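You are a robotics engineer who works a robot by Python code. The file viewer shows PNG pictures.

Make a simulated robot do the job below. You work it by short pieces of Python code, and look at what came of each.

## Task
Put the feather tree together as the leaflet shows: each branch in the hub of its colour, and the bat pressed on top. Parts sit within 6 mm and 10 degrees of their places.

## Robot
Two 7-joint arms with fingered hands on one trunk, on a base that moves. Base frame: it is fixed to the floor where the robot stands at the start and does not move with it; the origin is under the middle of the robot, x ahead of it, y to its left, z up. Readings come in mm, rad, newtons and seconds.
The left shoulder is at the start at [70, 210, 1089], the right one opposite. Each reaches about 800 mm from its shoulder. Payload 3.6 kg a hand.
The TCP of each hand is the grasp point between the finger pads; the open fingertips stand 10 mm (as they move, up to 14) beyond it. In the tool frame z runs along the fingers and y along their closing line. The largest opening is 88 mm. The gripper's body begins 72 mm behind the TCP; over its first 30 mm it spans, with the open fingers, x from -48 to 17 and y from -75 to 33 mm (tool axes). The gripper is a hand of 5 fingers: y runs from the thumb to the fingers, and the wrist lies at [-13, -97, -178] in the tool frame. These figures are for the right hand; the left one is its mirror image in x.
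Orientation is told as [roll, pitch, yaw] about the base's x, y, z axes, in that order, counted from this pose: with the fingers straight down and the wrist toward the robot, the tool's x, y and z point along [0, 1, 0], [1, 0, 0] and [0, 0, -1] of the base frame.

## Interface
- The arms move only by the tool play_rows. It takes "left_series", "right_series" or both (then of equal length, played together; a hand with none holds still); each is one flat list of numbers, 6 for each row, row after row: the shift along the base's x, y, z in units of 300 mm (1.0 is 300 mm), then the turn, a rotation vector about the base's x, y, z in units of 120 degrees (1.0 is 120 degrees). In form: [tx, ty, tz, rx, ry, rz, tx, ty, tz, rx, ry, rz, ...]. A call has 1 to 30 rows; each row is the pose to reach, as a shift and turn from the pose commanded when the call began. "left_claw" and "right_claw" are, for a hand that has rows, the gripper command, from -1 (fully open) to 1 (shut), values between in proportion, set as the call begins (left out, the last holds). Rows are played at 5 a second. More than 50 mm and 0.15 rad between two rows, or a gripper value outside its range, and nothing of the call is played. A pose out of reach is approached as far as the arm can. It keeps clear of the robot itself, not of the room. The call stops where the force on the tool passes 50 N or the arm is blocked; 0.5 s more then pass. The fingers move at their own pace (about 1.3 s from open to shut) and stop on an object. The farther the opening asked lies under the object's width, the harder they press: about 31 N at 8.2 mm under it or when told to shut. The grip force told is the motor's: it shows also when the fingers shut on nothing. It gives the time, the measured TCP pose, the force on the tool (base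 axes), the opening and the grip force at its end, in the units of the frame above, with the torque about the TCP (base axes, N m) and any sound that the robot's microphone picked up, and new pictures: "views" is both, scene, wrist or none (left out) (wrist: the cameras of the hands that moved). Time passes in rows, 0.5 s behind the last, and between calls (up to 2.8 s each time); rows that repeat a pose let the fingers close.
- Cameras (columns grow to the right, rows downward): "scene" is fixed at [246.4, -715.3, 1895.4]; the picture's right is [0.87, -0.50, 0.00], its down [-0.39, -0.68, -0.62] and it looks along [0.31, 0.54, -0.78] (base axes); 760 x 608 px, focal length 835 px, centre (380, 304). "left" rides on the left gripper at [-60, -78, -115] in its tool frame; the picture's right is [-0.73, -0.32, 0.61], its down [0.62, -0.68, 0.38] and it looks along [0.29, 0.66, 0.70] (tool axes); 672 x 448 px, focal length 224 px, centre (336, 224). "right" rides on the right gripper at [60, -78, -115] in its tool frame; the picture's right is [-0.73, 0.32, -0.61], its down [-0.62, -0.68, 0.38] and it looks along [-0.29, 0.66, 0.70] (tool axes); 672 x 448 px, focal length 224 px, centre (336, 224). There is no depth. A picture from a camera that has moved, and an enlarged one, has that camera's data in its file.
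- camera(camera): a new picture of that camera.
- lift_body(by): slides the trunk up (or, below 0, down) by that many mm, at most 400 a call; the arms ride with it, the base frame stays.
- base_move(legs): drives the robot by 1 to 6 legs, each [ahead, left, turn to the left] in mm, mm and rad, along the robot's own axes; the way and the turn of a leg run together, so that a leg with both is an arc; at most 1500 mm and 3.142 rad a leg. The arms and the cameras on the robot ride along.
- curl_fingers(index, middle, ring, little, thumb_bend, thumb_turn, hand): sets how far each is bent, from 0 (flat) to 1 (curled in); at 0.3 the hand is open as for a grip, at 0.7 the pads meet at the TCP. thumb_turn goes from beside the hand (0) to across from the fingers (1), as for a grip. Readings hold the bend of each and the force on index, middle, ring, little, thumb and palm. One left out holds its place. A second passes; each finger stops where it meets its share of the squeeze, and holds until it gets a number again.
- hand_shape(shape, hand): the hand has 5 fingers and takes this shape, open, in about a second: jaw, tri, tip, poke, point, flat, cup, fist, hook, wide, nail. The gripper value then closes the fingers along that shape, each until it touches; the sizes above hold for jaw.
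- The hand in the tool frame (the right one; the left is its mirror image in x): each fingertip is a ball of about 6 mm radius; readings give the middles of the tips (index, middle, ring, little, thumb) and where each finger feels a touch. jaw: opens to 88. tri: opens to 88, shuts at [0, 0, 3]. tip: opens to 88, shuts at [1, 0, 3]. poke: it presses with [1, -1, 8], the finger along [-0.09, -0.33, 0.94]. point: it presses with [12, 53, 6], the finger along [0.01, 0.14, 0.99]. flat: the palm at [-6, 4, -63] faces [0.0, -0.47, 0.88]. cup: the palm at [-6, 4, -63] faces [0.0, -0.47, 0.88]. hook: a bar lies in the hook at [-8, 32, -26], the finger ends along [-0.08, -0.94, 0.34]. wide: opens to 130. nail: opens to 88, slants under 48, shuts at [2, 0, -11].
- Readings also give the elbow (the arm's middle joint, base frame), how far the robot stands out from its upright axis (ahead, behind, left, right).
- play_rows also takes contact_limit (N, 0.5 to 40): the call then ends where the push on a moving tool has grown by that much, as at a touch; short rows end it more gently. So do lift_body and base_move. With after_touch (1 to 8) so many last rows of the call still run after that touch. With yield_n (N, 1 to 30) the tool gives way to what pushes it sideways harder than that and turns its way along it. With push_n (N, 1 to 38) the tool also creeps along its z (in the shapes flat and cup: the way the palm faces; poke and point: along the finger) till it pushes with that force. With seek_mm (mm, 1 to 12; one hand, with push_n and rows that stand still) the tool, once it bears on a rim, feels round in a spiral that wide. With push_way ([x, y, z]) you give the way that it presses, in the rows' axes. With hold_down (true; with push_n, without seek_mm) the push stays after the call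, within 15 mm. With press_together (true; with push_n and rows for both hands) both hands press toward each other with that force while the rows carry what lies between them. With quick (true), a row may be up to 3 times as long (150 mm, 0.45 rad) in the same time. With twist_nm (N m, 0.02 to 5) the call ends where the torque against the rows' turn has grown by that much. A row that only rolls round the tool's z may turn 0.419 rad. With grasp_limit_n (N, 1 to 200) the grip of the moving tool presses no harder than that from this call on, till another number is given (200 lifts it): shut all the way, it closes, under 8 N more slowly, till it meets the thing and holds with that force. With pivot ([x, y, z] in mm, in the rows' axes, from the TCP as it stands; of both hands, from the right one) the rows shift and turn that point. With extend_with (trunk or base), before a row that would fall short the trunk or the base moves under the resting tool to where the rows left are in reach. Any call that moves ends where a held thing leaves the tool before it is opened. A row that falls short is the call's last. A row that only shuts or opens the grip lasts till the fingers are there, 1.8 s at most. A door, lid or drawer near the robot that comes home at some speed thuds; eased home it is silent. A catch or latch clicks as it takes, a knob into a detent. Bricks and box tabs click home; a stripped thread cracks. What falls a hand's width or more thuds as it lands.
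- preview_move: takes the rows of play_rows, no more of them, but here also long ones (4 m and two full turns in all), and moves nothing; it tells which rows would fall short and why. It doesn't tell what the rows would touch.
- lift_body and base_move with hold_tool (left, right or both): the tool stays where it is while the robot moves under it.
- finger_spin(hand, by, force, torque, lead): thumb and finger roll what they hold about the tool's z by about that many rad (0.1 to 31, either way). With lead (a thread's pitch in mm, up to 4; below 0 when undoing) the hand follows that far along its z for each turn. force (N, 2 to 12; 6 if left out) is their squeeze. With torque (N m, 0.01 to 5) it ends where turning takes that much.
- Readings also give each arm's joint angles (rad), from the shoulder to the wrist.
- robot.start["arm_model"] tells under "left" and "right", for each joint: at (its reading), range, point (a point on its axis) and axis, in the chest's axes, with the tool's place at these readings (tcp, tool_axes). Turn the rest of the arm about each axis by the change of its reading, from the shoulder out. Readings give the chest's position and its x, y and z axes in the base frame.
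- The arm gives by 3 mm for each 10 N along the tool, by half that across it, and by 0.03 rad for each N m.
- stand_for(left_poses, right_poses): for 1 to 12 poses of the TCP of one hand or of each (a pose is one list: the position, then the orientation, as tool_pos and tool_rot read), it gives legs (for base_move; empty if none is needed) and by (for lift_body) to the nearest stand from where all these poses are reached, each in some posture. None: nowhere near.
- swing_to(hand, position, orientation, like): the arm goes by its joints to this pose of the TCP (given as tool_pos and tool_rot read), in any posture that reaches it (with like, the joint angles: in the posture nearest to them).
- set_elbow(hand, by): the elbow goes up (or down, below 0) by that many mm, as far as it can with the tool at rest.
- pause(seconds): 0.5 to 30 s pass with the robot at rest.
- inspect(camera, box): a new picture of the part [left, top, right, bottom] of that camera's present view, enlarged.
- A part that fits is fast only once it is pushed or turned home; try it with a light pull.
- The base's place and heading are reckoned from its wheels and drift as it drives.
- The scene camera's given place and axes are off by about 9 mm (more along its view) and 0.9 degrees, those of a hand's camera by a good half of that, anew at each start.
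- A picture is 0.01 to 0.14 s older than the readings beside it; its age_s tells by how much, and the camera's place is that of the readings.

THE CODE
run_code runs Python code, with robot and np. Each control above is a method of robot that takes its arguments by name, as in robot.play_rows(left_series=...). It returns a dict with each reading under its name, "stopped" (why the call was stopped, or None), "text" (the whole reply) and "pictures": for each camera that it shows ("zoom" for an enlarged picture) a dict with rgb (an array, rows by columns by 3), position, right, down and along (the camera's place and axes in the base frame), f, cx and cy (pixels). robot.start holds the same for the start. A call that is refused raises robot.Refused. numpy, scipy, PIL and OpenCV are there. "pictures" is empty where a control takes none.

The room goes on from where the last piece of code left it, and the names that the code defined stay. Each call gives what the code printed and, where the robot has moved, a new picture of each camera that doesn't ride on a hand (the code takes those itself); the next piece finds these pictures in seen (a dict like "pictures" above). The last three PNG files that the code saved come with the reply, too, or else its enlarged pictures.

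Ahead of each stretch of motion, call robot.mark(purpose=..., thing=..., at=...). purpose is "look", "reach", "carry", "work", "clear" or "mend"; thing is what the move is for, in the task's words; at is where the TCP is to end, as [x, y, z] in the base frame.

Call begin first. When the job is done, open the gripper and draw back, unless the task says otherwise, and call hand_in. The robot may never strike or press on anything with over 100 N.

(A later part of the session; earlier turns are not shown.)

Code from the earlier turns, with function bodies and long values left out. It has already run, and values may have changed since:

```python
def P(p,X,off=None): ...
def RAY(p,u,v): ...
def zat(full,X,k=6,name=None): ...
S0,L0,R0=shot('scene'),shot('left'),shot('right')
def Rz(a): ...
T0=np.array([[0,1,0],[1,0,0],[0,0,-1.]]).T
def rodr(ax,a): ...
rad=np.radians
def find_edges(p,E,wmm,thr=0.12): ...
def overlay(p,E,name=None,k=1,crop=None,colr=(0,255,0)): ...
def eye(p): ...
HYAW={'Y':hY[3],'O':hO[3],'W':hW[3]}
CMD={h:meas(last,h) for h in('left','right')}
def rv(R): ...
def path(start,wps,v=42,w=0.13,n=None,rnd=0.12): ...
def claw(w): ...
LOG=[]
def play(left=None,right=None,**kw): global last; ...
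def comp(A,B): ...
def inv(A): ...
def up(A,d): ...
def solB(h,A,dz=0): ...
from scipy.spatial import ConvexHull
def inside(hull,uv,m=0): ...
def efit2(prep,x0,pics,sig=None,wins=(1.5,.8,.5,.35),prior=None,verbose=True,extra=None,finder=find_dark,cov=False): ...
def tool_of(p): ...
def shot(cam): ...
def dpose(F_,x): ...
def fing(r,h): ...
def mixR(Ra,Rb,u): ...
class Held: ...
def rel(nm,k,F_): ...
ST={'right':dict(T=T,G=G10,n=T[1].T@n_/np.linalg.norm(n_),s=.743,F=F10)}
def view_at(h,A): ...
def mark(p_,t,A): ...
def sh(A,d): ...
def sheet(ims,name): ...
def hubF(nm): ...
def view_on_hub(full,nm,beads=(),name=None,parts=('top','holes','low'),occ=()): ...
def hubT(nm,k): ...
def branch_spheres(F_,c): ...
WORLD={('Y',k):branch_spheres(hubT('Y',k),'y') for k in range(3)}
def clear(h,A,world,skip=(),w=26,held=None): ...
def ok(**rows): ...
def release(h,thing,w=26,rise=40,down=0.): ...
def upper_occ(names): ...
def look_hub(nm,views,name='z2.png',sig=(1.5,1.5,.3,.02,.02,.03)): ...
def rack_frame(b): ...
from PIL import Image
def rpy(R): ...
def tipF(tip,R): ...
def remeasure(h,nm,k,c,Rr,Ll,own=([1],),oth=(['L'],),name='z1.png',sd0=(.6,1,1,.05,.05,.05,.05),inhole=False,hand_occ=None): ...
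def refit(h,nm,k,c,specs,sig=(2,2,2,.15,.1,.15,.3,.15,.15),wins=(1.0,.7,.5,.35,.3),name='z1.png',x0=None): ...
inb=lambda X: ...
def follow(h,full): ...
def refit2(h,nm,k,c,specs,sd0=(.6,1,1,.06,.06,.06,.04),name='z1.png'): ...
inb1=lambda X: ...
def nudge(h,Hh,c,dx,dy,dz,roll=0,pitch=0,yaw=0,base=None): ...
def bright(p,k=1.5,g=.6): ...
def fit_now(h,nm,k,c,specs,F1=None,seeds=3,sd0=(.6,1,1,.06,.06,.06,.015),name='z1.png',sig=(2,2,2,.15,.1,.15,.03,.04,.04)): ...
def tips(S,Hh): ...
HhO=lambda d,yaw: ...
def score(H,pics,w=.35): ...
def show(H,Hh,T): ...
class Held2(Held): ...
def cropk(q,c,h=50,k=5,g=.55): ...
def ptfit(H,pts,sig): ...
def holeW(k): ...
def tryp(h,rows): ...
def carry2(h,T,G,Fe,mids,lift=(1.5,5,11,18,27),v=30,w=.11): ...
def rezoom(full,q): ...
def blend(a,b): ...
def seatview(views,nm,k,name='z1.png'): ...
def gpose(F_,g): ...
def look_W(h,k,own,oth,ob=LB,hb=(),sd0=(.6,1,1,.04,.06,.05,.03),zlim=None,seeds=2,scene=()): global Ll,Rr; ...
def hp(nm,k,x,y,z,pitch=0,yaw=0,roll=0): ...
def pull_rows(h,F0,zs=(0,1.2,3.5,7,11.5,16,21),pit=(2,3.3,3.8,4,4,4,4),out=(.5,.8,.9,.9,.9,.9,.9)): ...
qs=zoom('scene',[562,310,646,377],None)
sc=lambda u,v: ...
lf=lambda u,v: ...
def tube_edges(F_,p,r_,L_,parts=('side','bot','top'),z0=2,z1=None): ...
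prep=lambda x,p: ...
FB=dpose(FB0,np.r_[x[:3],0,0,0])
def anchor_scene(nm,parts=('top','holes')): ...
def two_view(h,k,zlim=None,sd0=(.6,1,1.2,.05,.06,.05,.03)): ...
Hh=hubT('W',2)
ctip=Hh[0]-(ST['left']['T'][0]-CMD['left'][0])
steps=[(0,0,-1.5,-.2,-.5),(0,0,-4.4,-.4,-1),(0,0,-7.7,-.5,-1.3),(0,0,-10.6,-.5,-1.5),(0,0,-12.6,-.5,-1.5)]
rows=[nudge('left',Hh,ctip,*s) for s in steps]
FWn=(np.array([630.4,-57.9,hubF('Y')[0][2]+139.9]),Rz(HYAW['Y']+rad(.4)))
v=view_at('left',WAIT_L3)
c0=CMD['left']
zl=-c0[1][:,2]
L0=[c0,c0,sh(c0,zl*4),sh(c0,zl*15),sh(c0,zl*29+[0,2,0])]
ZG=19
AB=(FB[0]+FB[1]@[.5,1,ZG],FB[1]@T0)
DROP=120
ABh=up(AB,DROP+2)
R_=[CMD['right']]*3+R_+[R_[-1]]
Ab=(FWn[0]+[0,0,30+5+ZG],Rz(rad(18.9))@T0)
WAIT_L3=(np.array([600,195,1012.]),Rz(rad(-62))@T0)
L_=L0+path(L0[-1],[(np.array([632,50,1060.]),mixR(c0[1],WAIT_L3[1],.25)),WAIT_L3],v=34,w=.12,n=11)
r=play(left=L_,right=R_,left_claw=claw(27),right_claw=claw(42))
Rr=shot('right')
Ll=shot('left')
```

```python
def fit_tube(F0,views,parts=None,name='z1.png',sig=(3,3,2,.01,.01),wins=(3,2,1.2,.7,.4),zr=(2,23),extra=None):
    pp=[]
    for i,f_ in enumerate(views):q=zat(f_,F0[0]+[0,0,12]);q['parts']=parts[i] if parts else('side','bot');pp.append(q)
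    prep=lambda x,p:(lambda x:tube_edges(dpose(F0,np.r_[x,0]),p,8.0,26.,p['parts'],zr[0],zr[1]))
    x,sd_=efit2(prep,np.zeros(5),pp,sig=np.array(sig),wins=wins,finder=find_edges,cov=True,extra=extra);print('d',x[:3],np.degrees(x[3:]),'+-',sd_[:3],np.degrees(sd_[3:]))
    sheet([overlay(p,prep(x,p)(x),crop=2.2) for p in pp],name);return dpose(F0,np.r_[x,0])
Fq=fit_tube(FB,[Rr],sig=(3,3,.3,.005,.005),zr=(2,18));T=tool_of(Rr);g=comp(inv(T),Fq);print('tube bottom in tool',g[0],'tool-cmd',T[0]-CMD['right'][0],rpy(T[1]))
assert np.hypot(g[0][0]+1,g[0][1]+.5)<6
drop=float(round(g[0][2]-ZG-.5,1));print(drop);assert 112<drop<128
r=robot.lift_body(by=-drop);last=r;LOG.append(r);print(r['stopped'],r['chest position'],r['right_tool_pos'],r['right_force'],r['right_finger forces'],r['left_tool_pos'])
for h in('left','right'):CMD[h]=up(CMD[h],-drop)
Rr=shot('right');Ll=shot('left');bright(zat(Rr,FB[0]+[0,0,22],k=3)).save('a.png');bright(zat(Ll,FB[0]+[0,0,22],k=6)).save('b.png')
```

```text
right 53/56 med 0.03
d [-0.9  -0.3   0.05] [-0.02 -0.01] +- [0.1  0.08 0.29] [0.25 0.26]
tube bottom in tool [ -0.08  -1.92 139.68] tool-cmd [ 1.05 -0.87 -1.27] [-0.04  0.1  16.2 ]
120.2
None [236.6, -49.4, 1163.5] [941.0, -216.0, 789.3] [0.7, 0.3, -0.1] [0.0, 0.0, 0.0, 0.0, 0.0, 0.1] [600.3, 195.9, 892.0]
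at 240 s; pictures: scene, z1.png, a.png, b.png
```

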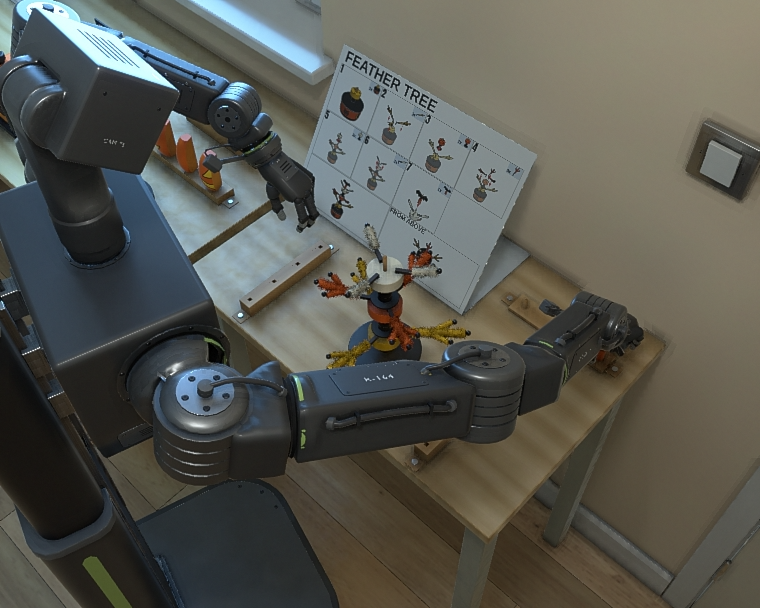

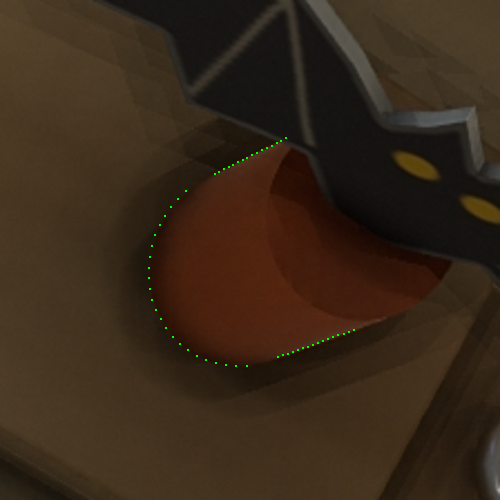

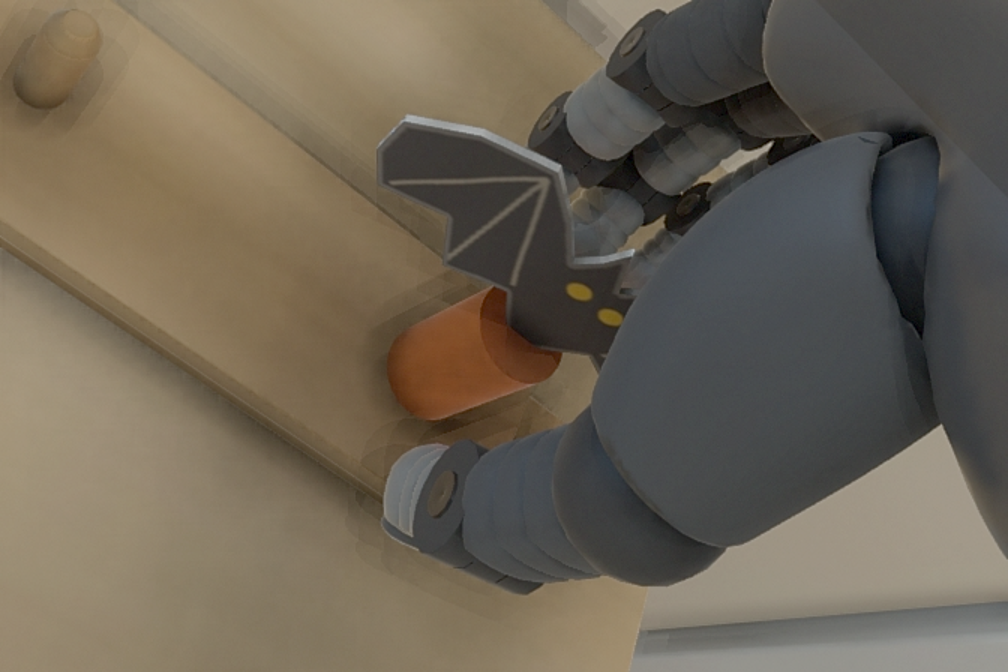

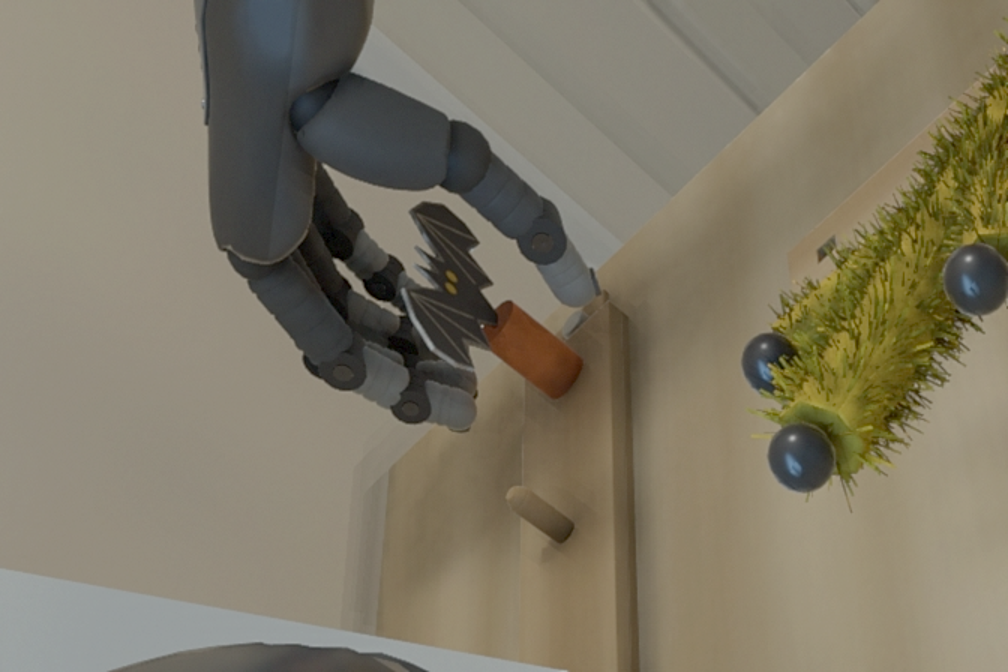

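```python
Fq=fit_tube(FB,[Rr],parts=[('side','bot','top')],sig=(3,3,.7,.005,.005),zr=(2,21));T=tool_of(Rr);g=comp(inv(T),Fq);print('tube bottom in tool',g[0],'tool-cmd',T[0]-CMD['right'][0],rpy(T[1]))
q=zat(Rr,FB[0]+[0,0,35],k=4);mirror=lambda X:np.array([X[0],-X[1],X[2]])
BATP=np.array([[-1,3.1,42.55],[-1,-3.1,42.55],[-.7,4.7,54.8],[-.7,20.3,57.6],[-1,32.9,34.5]])
overlay(q,Fq[0]+BATP@Fq[1].T,'a.png',k=1.5);
```

```text
right 72/72 med 0.02
d [-0.39  0.02  0.63] [-0.02  0.04] +- [0.24 0.18 0.43] [0.18 0.18]
tube bottom in tool [ 0.09 -1.92 20.96] tool-cmd [ 1.3  -0.71  0.79] [-0.07  0.04 16.19]
at 240 s; pictures: z1.png, a.png
```

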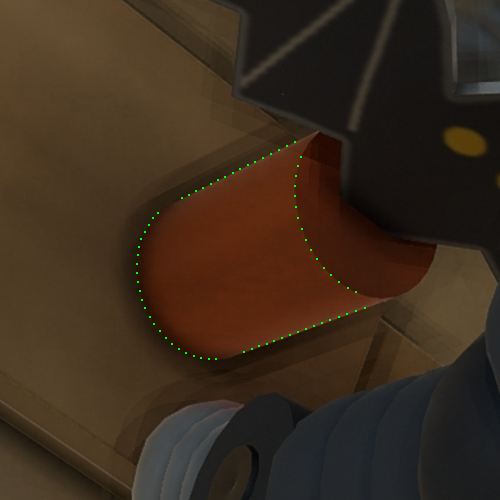

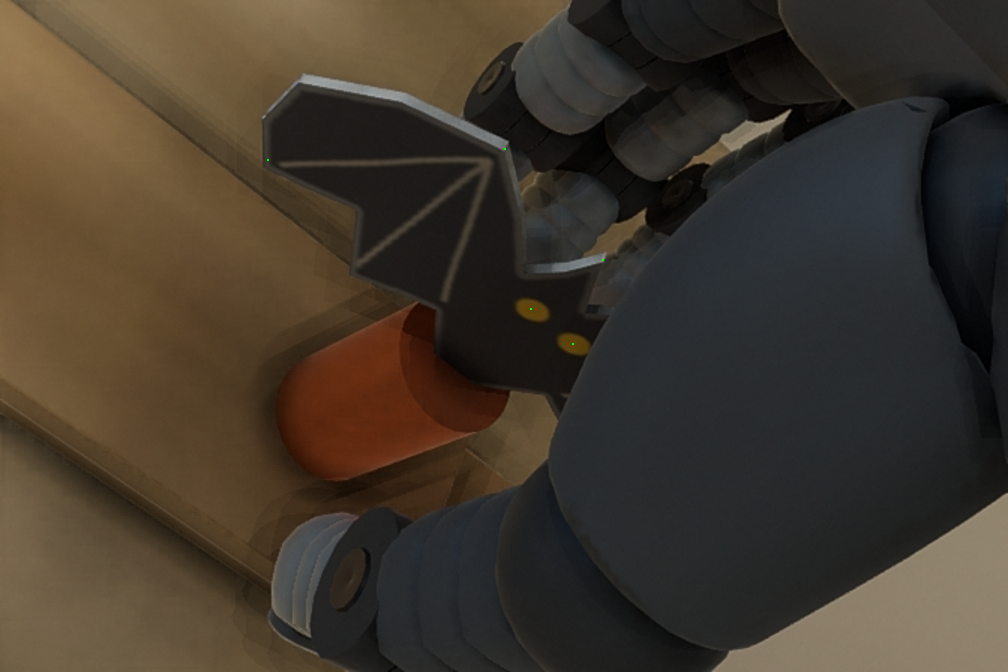

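```python
d=T[1]@(g[0]-[-1.2,-.8,20.2]);A=sh(CMD['right'],d);print(d);ok(right=[A])
r=play(right=[A]*5,right_claw=1.0,grasp_limit_n=22);print(r['right_fingertips'],r['right_finger forces'],r.get('right_touch'))
Rr=shot('right');Ll=shot('left')
Fq=fit_tube(Fq,[Rr],parts=[('side','bot','top')],sig=(2,2,.7,.05,.05),zr=(2,10));T=tool_of(Rr);GBt=comp(inv(T),Fq);print('tube bottom in tool',GBt[0],'tool-cmd',T[0]-CMD['right'][0])
q=zat(Rr,FB[0]+[0,0,30],k=4);overlay(q,Fq[0]+BATP@Fq[1].T,'a.png',k=1.5);bright(zat(Ll,FB[0]+[0,0,22],k=6)).save('b.png')
```

```text
[-1.44  0.92 -0.76]
every row is in reach
right rows 5 miss [ 1.21 -0.68  0.04] [-0.02  0.06 -0.09] F [1.7, 0.0, -0.1] T [-0.04, -0.01, 0.03] w 11.2 13.6 q [1.358, 0.316, -1.969, 0.721, 1.646, -0.475, 0.22]
t 241.8 stopped None chest z 1163.6 ["right joints allow a turn about the tool's z of: [0.0, 0.0]"]
[[4.4, 9.8, 4.1], [-9.6, 6.2, 3.6], [-22.4, 4.1, 1.0], [-35.8, 10.0, -10.3], [0.0, -16.0, 2.0]] [0.6, 1.3, 0.0, 0.0, 0.7, 0.0] [[1.2, 4.6, 3.4], [-6.5, 4.3, 4.1], None, None, [-1.0, -10.0, 2.0]]
right 45/72 med 0.03
d [-1.27  0.49  0.18] [ 0.79 -0.4 ] +- [0.36 0.23 0.63] [0.32 0.39]
tube bottom in tool [-0.95 -2.66 18.43] tool-cmd [ 1.8  -0.33 -0.81]
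at 242 s; pictures: scene, z1.png, a.png, b.png
```

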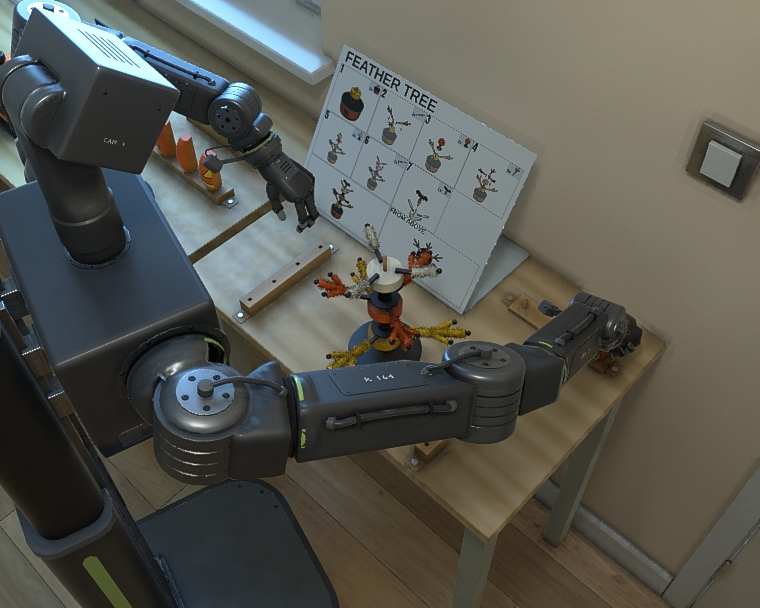

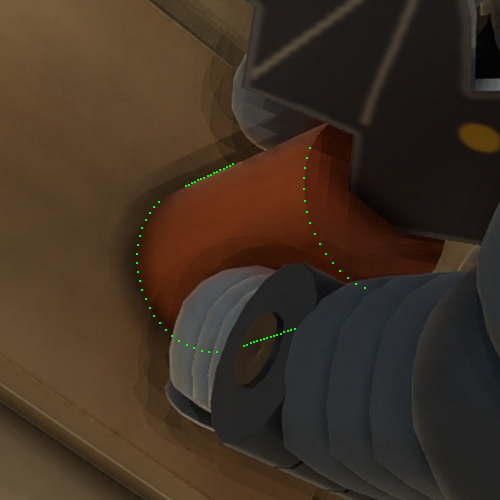

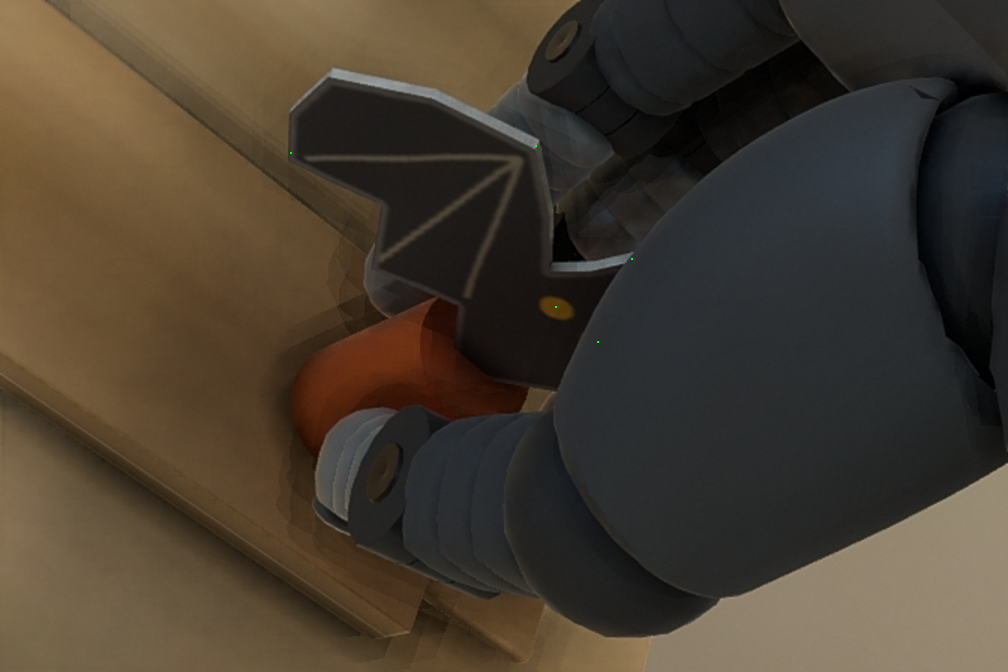

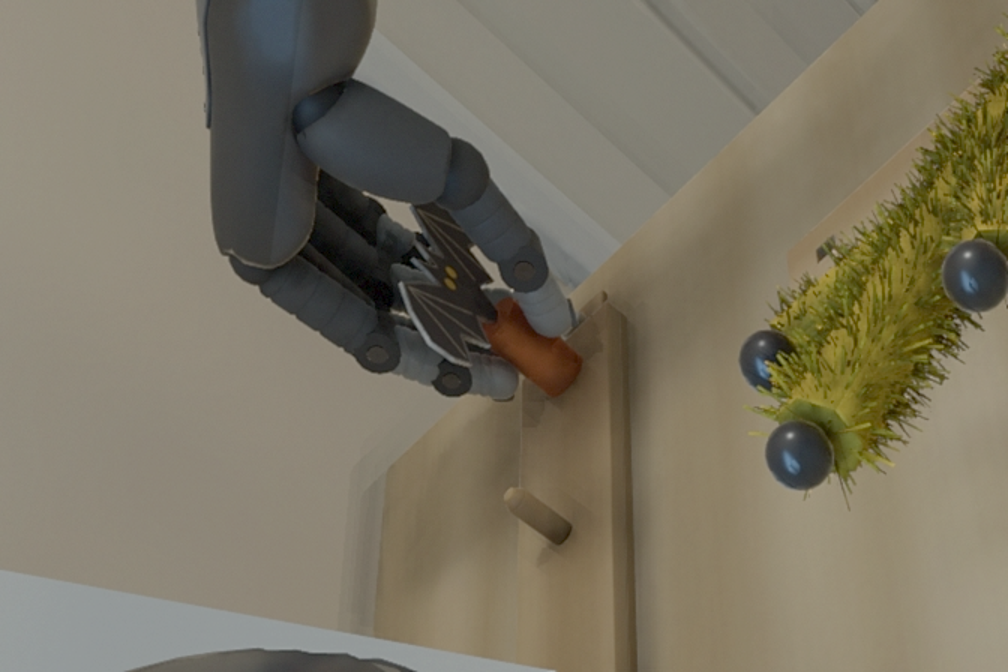

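```python
rc=robot.camera(camera='right');print(rc['text'][:1500])
```

```text
taken
at 242 s; pictures: none, as the robot has not moved
```

```python
r=robot.pause(seconds=.5);last=r;LOG.append(r)
print(r['right_grip_width'],r['right_grasp_force'],r['right_fingertips'],r['right_finger forces'],r.get('right_touch'),r['right_force'],r.get('right_mean force'))
```

```text
5.3 15.3 [[8.7, 5.1, 2.8], [-9.3, 9.0, 3.1], [-22.9, 0.8, 0.1], [-36.1, 3.6, -10.2], [-0.6, -10.9, 2.2]] [6.4, 5.5, 0.0, 1.1, 12.8, 0.1] [[6.1, 2.6, 2.8], [-7.7, 5.5, 3.2], None, [-34.6, 2.8, -13.6], [-0.7, -7.6, 2.0]] [-0.7, 1.2, 0.0] [0.79, 0.27, -0.24]
at 242 s; pictures: scene
```

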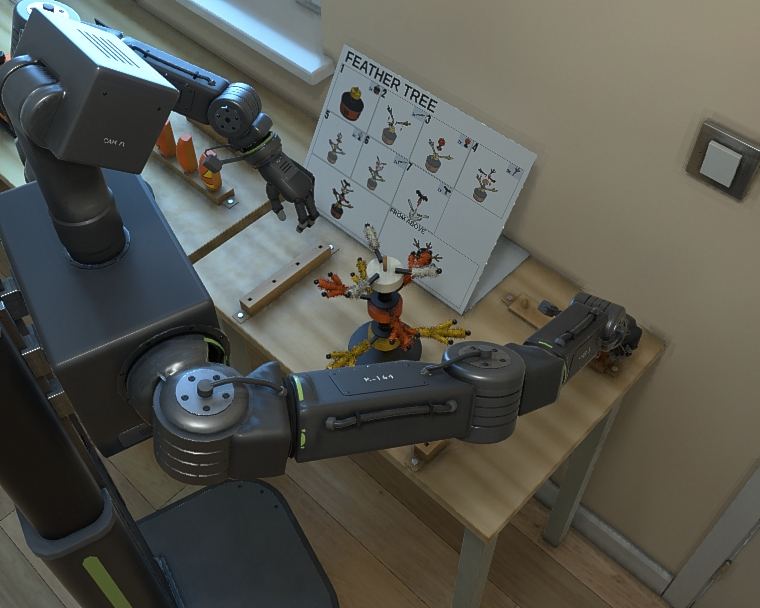

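```python
def onplane(q,u,v,F_,x=-1.):
    o,d=RAY(q,u,v);n=F_[1][:,0];t=((F_[0]+n*x-o)@n)/(d@n);return (o+t*d-F_[0])@F_[1]
pk=[(601,447),(568,372),(518,303),(434,276),(360,277),(350,322),(373,378),(457,407),(492,494),(572,514),(605,585)]
OL=np.array([onplane(qs,u/1.75,v/1.75,FB) for u,v in pk]);print(OL)
def wing_edges(F_,idx=range(2,9),sgn=1,n=8):
    O=OL*[1,sgn,1];E=[]
    for i in idx:
        a,b=O[i],O[i+1];t=np.linspace(.15,.85,n)[:,None];E.append(np.stack([a+t*(b-a),np.tile((b-a)/np.linalg.norm(b-a),(n,1))],1))
    E=np.concatenate(E);return np.stack([F_[0]+E[:,0]@F_[1].T,E[:,1]@F_[1].T],1)
def fit_bat(F0,views,name='z1.png',sig=(2,2,1,.05,.05,.15),wins=(2.5,1.6,1,.6,.4)):
    """views: (picture, tube parts, wing edges, occluders)"""
    pp=[]
    for f_,parts,wi,oc in views:q=zat(f_,F0[0]+[0,0,24]+F0[1][:,1]*10,k=4.5 if np.linalg.norm(eye(f_)-F0[0])<200 else 6);q.update(parts=parts,wi=wi,occ=oc);pp.append(q)
    def alle(x,p):
        F_=dpose(F0,x);E=[tube_edges(F_,p,8.0,26.,p['parts'],1.5,p.get('z1',10))]+([wing_edges(F_,p['wi'])] if p['wi'] else []);return np.concatenate(E)
    def prep(x,p):
        uv=P(p,alle(x,p)[:,0]);ok_=np.ones(len(uv),bool)
        for o in p['occ']:ok_&=~inside(ConvexHull(P(p,o)),uv)
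        return lambda x:alle(x,p)[ok_]
    x,sd_=efit2(prep,np.zeros(6),pp,sig=np.array(sig),wins=wins,finder=find_edges,cov=True);print('d',x[:3],np.degrees(x[3:]),'+-',sd_[:3],np.degrees(sd_[3:]))
    sheet([overlay(p,prep(x,p)(x),crop=1.4) for p in pp],name);return dpose(F0,x)
Rr=shot('right');Ll=shot('left');T=tool_of(Rr)
q=zat(Rr,FB[0]+[0,0,30],k=4);overlay(q,np.r_[wing_edges(Fq)[:,0],Fq[0]+BATP@Fq[1].T],'a.png',k=1.5);bright(zat(Ll,FB[0]+[0,0,22],k=6)).save('b.png')
```

```text
[[-1.    7.63 45.13]
 [-1.   13.35 52.46]
 [-1.   20.52 57.38]
 [-1.   29.71 53.38]
 [-1.   37.12 46.36]
 [-1.   36.7  39.1 ]
 [-1.   32.58 33.36]
 [-1.   23.18 37.23]
 [-1.   16.82 28.26]
 [-1.    8.22 33.04]
 [-1.    2.57 26.16]]
at 242 s; pictures: a.png, b.png
```

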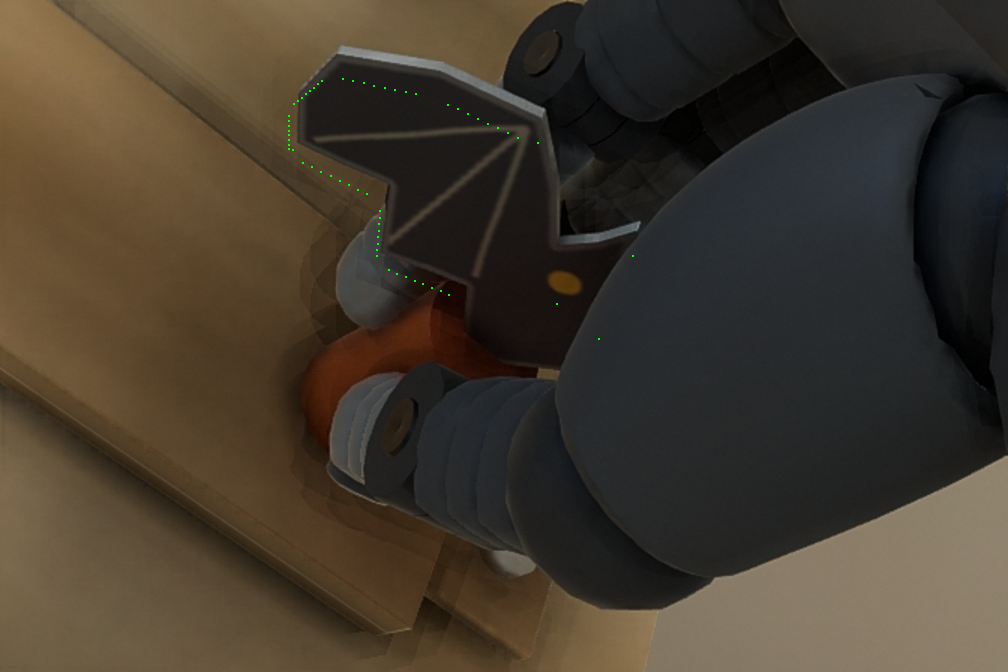

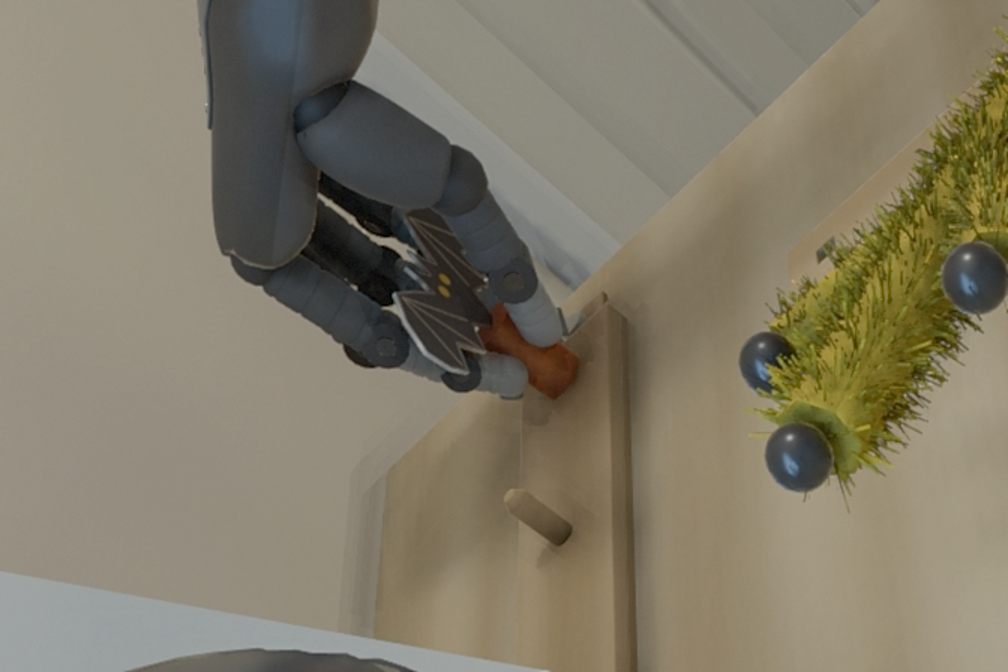

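```python
def ball(c,r):return c+r*np.array([(np.cos(a)*np.cos(b),np.sin(a)*np.cos(b),np.sin(b)) for a in np.arange(8)*np.pi/4 for b in(-1.2,-.6,0,.6,1.2)])
def tip_occ(T,r):
    tp=np.array(r['right_fingertips']);W=lambda X:T[0]+X@T[1].T
    return [W(np.r_[ball(tp[4],7.6),ball(tp[4]+[1,-8,-18],9)]),W(ball(tp[0],7.3))]
F1=(Fq[0]+Fq[1][:,0]*1.2,Fq[1]@rodr([0,1,0],rad(1.5)))
view_on_hub(Ll,'Y',occ=upper_occ('OW'))
Fb=fit_bat(F1,[(Rr,('side','bot'),list(range(2,9)),tip_occ(T,last))]);GB=comp(inv(T),Fb);print('in tool',GB[0],np.degrees(rv(GB[1]@T0)),'world tilt',np.degrees(rv(Fb[1]@FB[1].T)),Fb[0]-FB[0])
```

```text
view left [-0.01  0.36 -0.6 ] [0.03 0.   0.  ] inl 68 of 121 beads 0
right 55/73 med 0.05
d [ 0.1  -0.91 -0.27] [-1.31  0.78 -1.16] +- [0.52 0.37 0.86] [0.19 0.49 0.52]
in tool [-1.96 -0.85 18.79] [ 1.86 -0.52  1.05] world tilt [-1.07  1.69 -1.13] [-0.24 -0.48  0.53]
at 242 s; pictures: z1.png
```

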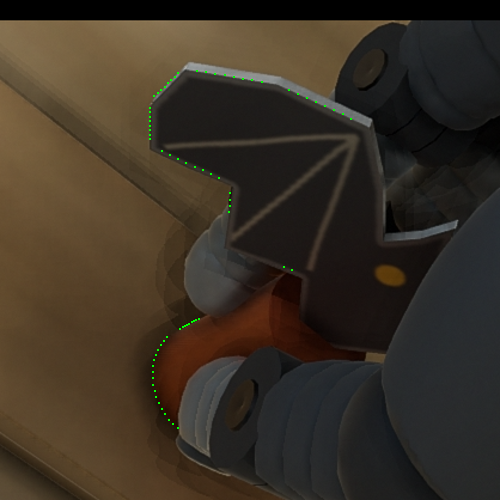

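```python
import inspect as _i
from PIL import Image
ps=shot('scene'); pr=shot('right')
print(type(ps), ps.keys() if hasattr(ps,'keys') else None)
Image.fromarray(ps['rgb']).save('s.png'); Image.fromarray(pr['rgb']).resize((1344,896)).save('r.png')
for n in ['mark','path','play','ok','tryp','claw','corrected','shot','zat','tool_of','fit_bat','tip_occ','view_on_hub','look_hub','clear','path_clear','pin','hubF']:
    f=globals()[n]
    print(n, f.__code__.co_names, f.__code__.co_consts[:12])
```

```text
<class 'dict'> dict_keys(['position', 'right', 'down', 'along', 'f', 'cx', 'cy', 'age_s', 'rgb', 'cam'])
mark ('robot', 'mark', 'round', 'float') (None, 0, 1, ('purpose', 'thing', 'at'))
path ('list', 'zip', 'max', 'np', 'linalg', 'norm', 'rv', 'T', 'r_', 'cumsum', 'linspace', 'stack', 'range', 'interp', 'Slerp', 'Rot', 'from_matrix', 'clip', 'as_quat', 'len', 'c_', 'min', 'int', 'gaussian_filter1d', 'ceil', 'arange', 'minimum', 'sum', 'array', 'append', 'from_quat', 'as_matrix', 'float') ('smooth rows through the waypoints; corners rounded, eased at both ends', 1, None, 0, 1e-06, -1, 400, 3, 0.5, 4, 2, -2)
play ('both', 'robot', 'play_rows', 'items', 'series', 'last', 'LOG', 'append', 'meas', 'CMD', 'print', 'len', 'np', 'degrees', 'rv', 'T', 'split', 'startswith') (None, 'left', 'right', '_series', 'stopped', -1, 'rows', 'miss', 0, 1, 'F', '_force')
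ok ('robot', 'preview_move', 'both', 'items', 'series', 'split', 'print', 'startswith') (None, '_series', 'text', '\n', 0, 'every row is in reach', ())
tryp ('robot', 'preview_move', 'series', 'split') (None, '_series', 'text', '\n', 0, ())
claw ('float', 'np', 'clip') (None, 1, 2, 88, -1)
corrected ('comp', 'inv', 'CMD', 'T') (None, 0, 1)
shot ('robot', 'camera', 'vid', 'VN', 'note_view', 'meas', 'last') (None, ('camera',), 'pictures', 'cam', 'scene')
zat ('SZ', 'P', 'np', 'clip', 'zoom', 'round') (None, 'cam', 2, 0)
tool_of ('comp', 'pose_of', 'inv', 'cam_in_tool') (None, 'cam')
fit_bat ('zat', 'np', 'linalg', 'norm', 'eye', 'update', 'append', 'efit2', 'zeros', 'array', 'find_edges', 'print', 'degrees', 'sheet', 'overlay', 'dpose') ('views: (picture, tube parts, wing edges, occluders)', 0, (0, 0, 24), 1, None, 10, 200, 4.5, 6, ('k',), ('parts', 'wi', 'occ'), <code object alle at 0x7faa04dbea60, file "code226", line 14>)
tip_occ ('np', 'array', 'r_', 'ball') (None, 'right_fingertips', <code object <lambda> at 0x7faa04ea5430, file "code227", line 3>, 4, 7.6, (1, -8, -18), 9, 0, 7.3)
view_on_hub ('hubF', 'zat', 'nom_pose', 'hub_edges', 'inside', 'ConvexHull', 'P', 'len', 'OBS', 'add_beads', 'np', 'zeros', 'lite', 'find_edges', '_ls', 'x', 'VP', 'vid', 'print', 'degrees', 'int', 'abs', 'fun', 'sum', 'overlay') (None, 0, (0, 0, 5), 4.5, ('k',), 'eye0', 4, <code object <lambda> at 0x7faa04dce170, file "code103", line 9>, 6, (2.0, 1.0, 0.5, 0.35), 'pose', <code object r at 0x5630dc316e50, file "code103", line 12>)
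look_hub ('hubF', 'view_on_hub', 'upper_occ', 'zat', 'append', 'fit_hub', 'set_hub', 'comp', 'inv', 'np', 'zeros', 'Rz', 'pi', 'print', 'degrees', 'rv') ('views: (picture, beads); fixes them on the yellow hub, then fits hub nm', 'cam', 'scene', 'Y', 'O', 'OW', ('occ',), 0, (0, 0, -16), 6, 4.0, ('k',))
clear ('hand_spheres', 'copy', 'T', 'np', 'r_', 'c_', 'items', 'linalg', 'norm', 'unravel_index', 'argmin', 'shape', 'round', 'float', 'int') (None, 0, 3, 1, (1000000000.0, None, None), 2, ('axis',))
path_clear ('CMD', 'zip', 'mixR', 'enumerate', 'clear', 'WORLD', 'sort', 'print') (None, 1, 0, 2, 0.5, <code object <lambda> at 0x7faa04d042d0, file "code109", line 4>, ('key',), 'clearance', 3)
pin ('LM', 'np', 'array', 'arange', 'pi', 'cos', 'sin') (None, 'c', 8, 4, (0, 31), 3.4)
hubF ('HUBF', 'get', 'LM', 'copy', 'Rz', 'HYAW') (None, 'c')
at 242 s; pictures: s.png, r.png
```

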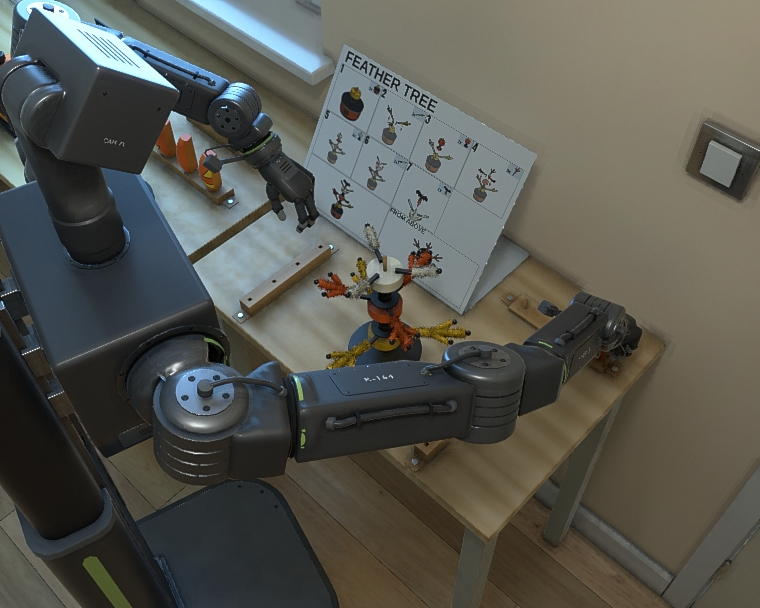

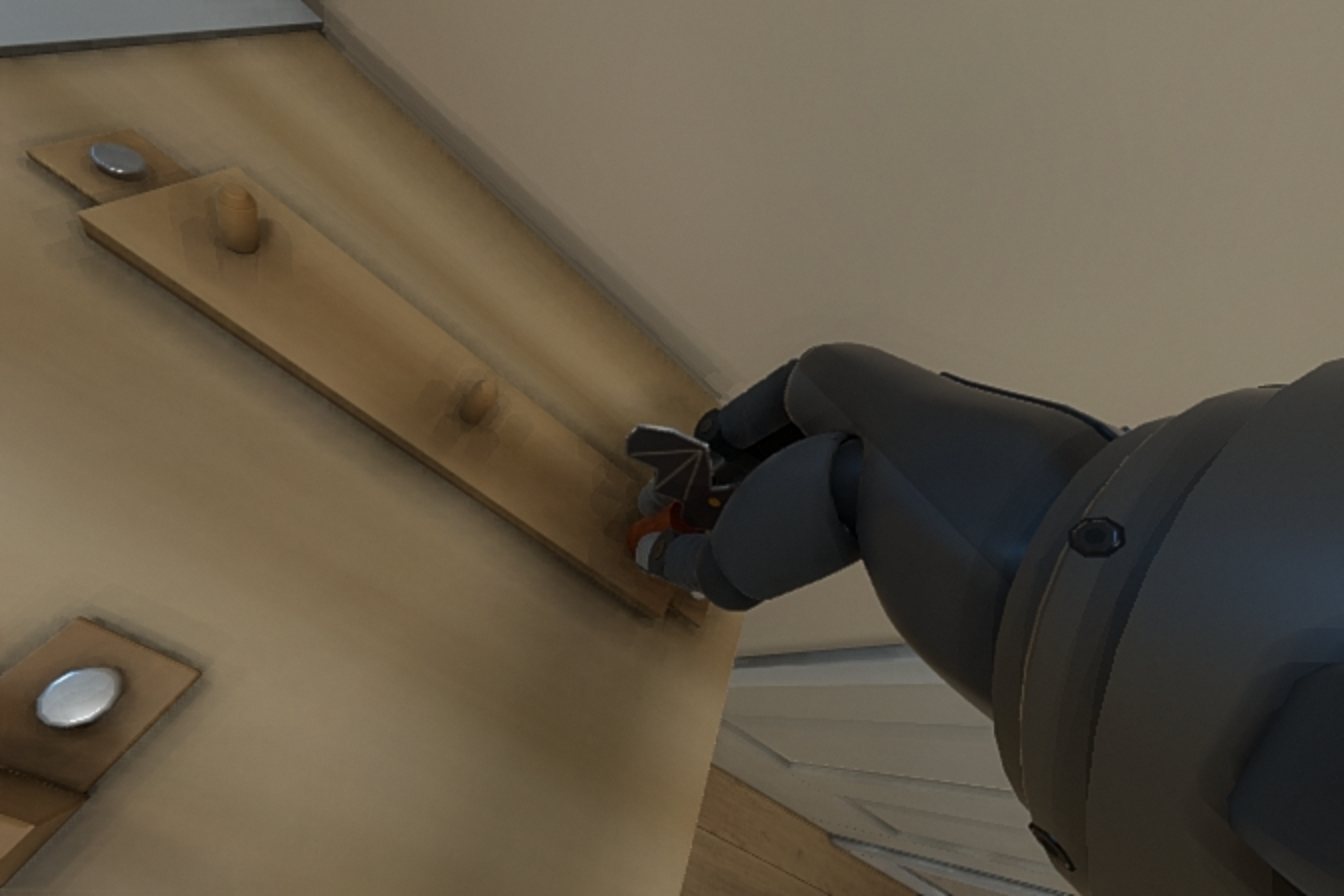

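```python
z=robot.inspect(camera='scene',box=[370,170,480,290])
im=z['pictures']['zoom']['rgb']; print(im.shape)
Image.fromarray(im).save('z1.png')
z=robot.inspect(camera='left',box=[0,0,672,448])
Image.fromarray(z['pictures']['zoom']['rgb']).save('z2.png')
```

```text
(608, 760, 3)
at 242 s; pictures: z1.png, z2.png
```

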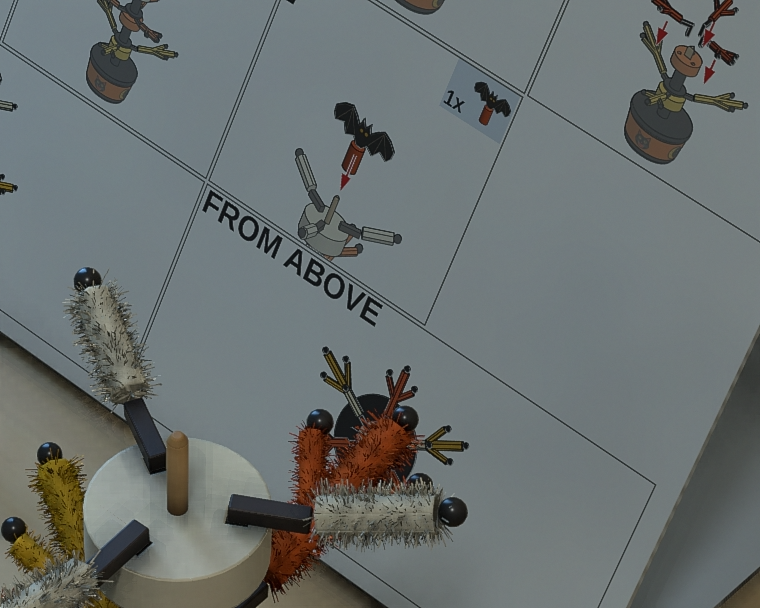

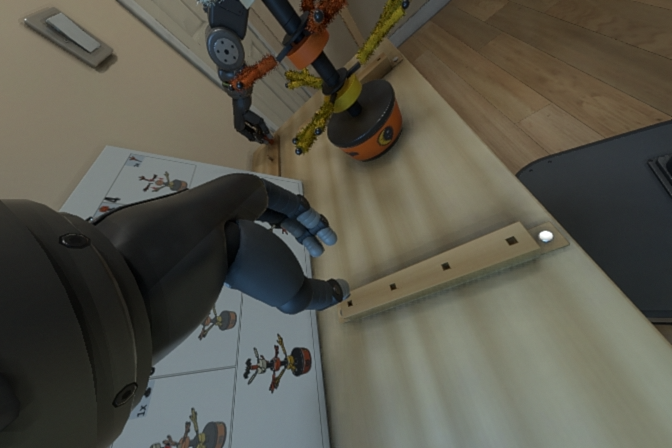

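```python
mark('carry','bat',up(CMD['right'],150))
c0=np.array(last['chest position'])
r=robot.lift_body(by=150); last=r; LOG.append(r)
dz=r['chest position'][2]-c0[2]; print('dz',dz, r['stopped'])
for h in ('left','right'): CMD[h]=up(CMD[h],150)
print(r['text'][:2200])
pr=shot('right'); T=tool_of(pr)
Fb1=comp(T,GB)
zz=zat(pr,Fb1[0]+np.array([0,0,22]),k=4.5,name='z1.png')
Image.fromarray(pr['rgb']).resize((1344,896)).save('r.png')
```

```text
dz 149.30000000000018 None
clock: 244.9
left_tool_pos: [601.4, 197.0, 1041.1]
left_tool_rot: [-0.004, 0.001, -1.072]
left_force: [0.8, -0.1, 0.5]
left_ft_torque: [0.02, 0.01, -0.01]
left_grip_width: 27.1
left_grasp_force: 0.0
left_shape: tri
left_bend: [0.58, 0.58, 0.95, 0.97, 0.58, 1.0]
left_finger forces: [0.0, 0.0, 0.0, 0.0, 0.0, 0.0]
left_fingertips: [[-7.0, 19.2, 3.1], [7.2, 19.1, 2.8], [21.8, -6.1, -46.5], [30.1, -7.4, -51.5], [0.4, -20.5, 2.0]]
left_joint angles: [2.065, 1.494, -2.436, 2.274, 1.623, -0.654, -0.436]
left_elbow: [349.9, 463.9, 1315.5]
right_tool_pos: [939.7, -215.4, 936.5]
right_tool_rot: [0.0, 0.001, 0.283]
right_force: [0.6, 0.1, 0.2]
right_ft_torque: [-0.03, 0.06, 0.01]
right_grip_width: 0.0
right_grasp_force: 15.4
right_shape: jaw
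right_bend: [0.71, 0.71, 0.72, 0.71, 0.72, 1.0]
right_finger forces: [2.1, 0.0, 1.1, 0.0, 2.0, 0.0]
right_fingertips: [[4.5, -0.4, 2.0], [-8.8, 2.2, 1.7], [-22.9, 0.8, 0.1], [-35.8, 4.5, -11.0], [-0.1, -0.8, 0.8]]
right_touch: [[5.7, -1.5, -17.2], -, [-20.1, -3.3, -0.7], -, [-2.2, -3.5, -14.7]]
right_joint angles: [1.365, 0.318, -1.981, 0.728, 1.653, -0.471, 0.225]
right_elbow: [591.8, -328.7, 1241.1]
trunk travel left (down, up): [-848.0, 92.0]
robot x, y, heading: [228.0, -46.9, 0.003]
stands out: [748.0, 267.0, 584.0, 352.0]
chest position: [237.0, -48.4, 1312.9]
chest axes: [[1.0, 0.0004, -0.003], [-0.0004, 1.0, -0.0009], [0.003, 0.0009, 1.0]]
at 245 s; pictures: scene, z1.png, r.png
```

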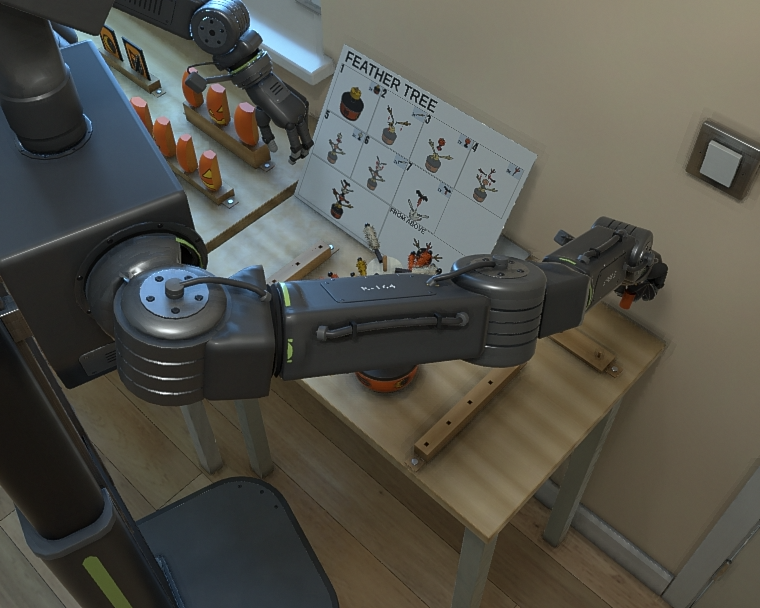

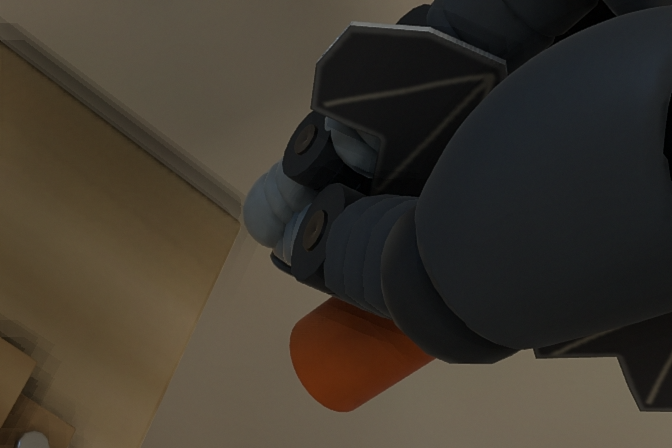

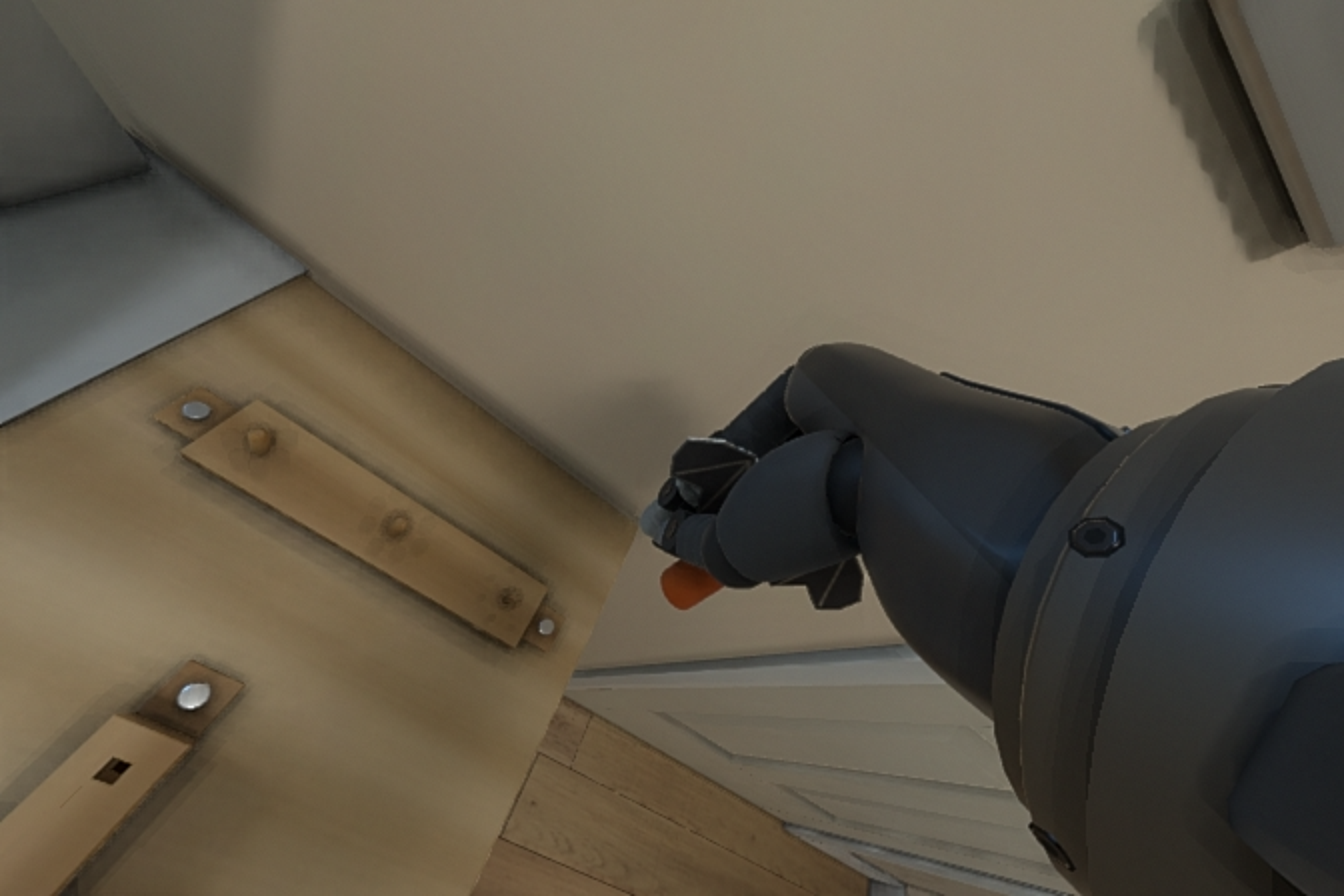

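```python
ps=shot('scene'); pl=shot('left'); pr=shot('right'); T=tool_of(pr)
Xc=T[0]+T[1]@np.array([-15,-8,-8])
zs=zat(ps,Xc,k=6,name='z1.png'); zl=zat(pl,Xc,k=6,name='z2.png'); zr_=zat(pr,Xc,k=3.5,name='z3.png')
print(T, BATP if not hasattr(BATP,'shape') else BATP.shape)
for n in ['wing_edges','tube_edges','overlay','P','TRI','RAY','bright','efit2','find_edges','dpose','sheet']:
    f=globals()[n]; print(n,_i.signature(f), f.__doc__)
print(np.array(BATP) if not isinstance(BATP,dict) else BATP)
print(OL)
```

```text
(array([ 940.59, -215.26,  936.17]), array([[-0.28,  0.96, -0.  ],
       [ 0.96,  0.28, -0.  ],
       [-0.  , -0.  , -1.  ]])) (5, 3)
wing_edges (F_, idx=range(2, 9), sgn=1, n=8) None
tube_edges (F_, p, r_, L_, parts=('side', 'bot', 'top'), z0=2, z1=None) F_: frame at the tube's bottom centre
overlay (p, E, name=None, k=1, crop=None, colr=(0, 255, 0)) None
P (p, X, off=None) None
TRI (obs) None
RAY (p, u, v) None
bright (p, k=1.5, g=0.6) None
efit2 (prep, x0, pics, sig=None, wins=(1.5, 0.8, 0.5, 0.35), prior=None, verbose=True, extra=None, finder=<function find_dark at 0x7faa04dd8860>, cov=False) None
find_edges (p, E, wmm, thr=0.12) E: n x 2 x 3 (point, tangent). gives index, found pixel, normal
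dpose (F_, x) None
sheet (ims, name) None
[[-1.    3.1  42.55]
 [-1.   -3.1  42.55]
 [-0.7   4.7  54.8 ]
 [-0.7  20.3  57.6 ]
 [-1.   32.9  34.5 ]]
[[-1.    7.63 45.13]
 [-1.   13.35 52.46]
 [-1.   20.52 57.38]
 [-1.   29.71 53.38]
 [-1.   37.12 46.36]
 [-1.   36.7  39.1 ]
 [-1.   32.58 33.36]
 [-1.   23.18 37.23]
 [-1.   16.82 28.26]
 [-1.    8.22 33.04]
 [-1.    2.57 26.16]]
at 245 s; pictures: z1.png, z2.png, z3.png
```

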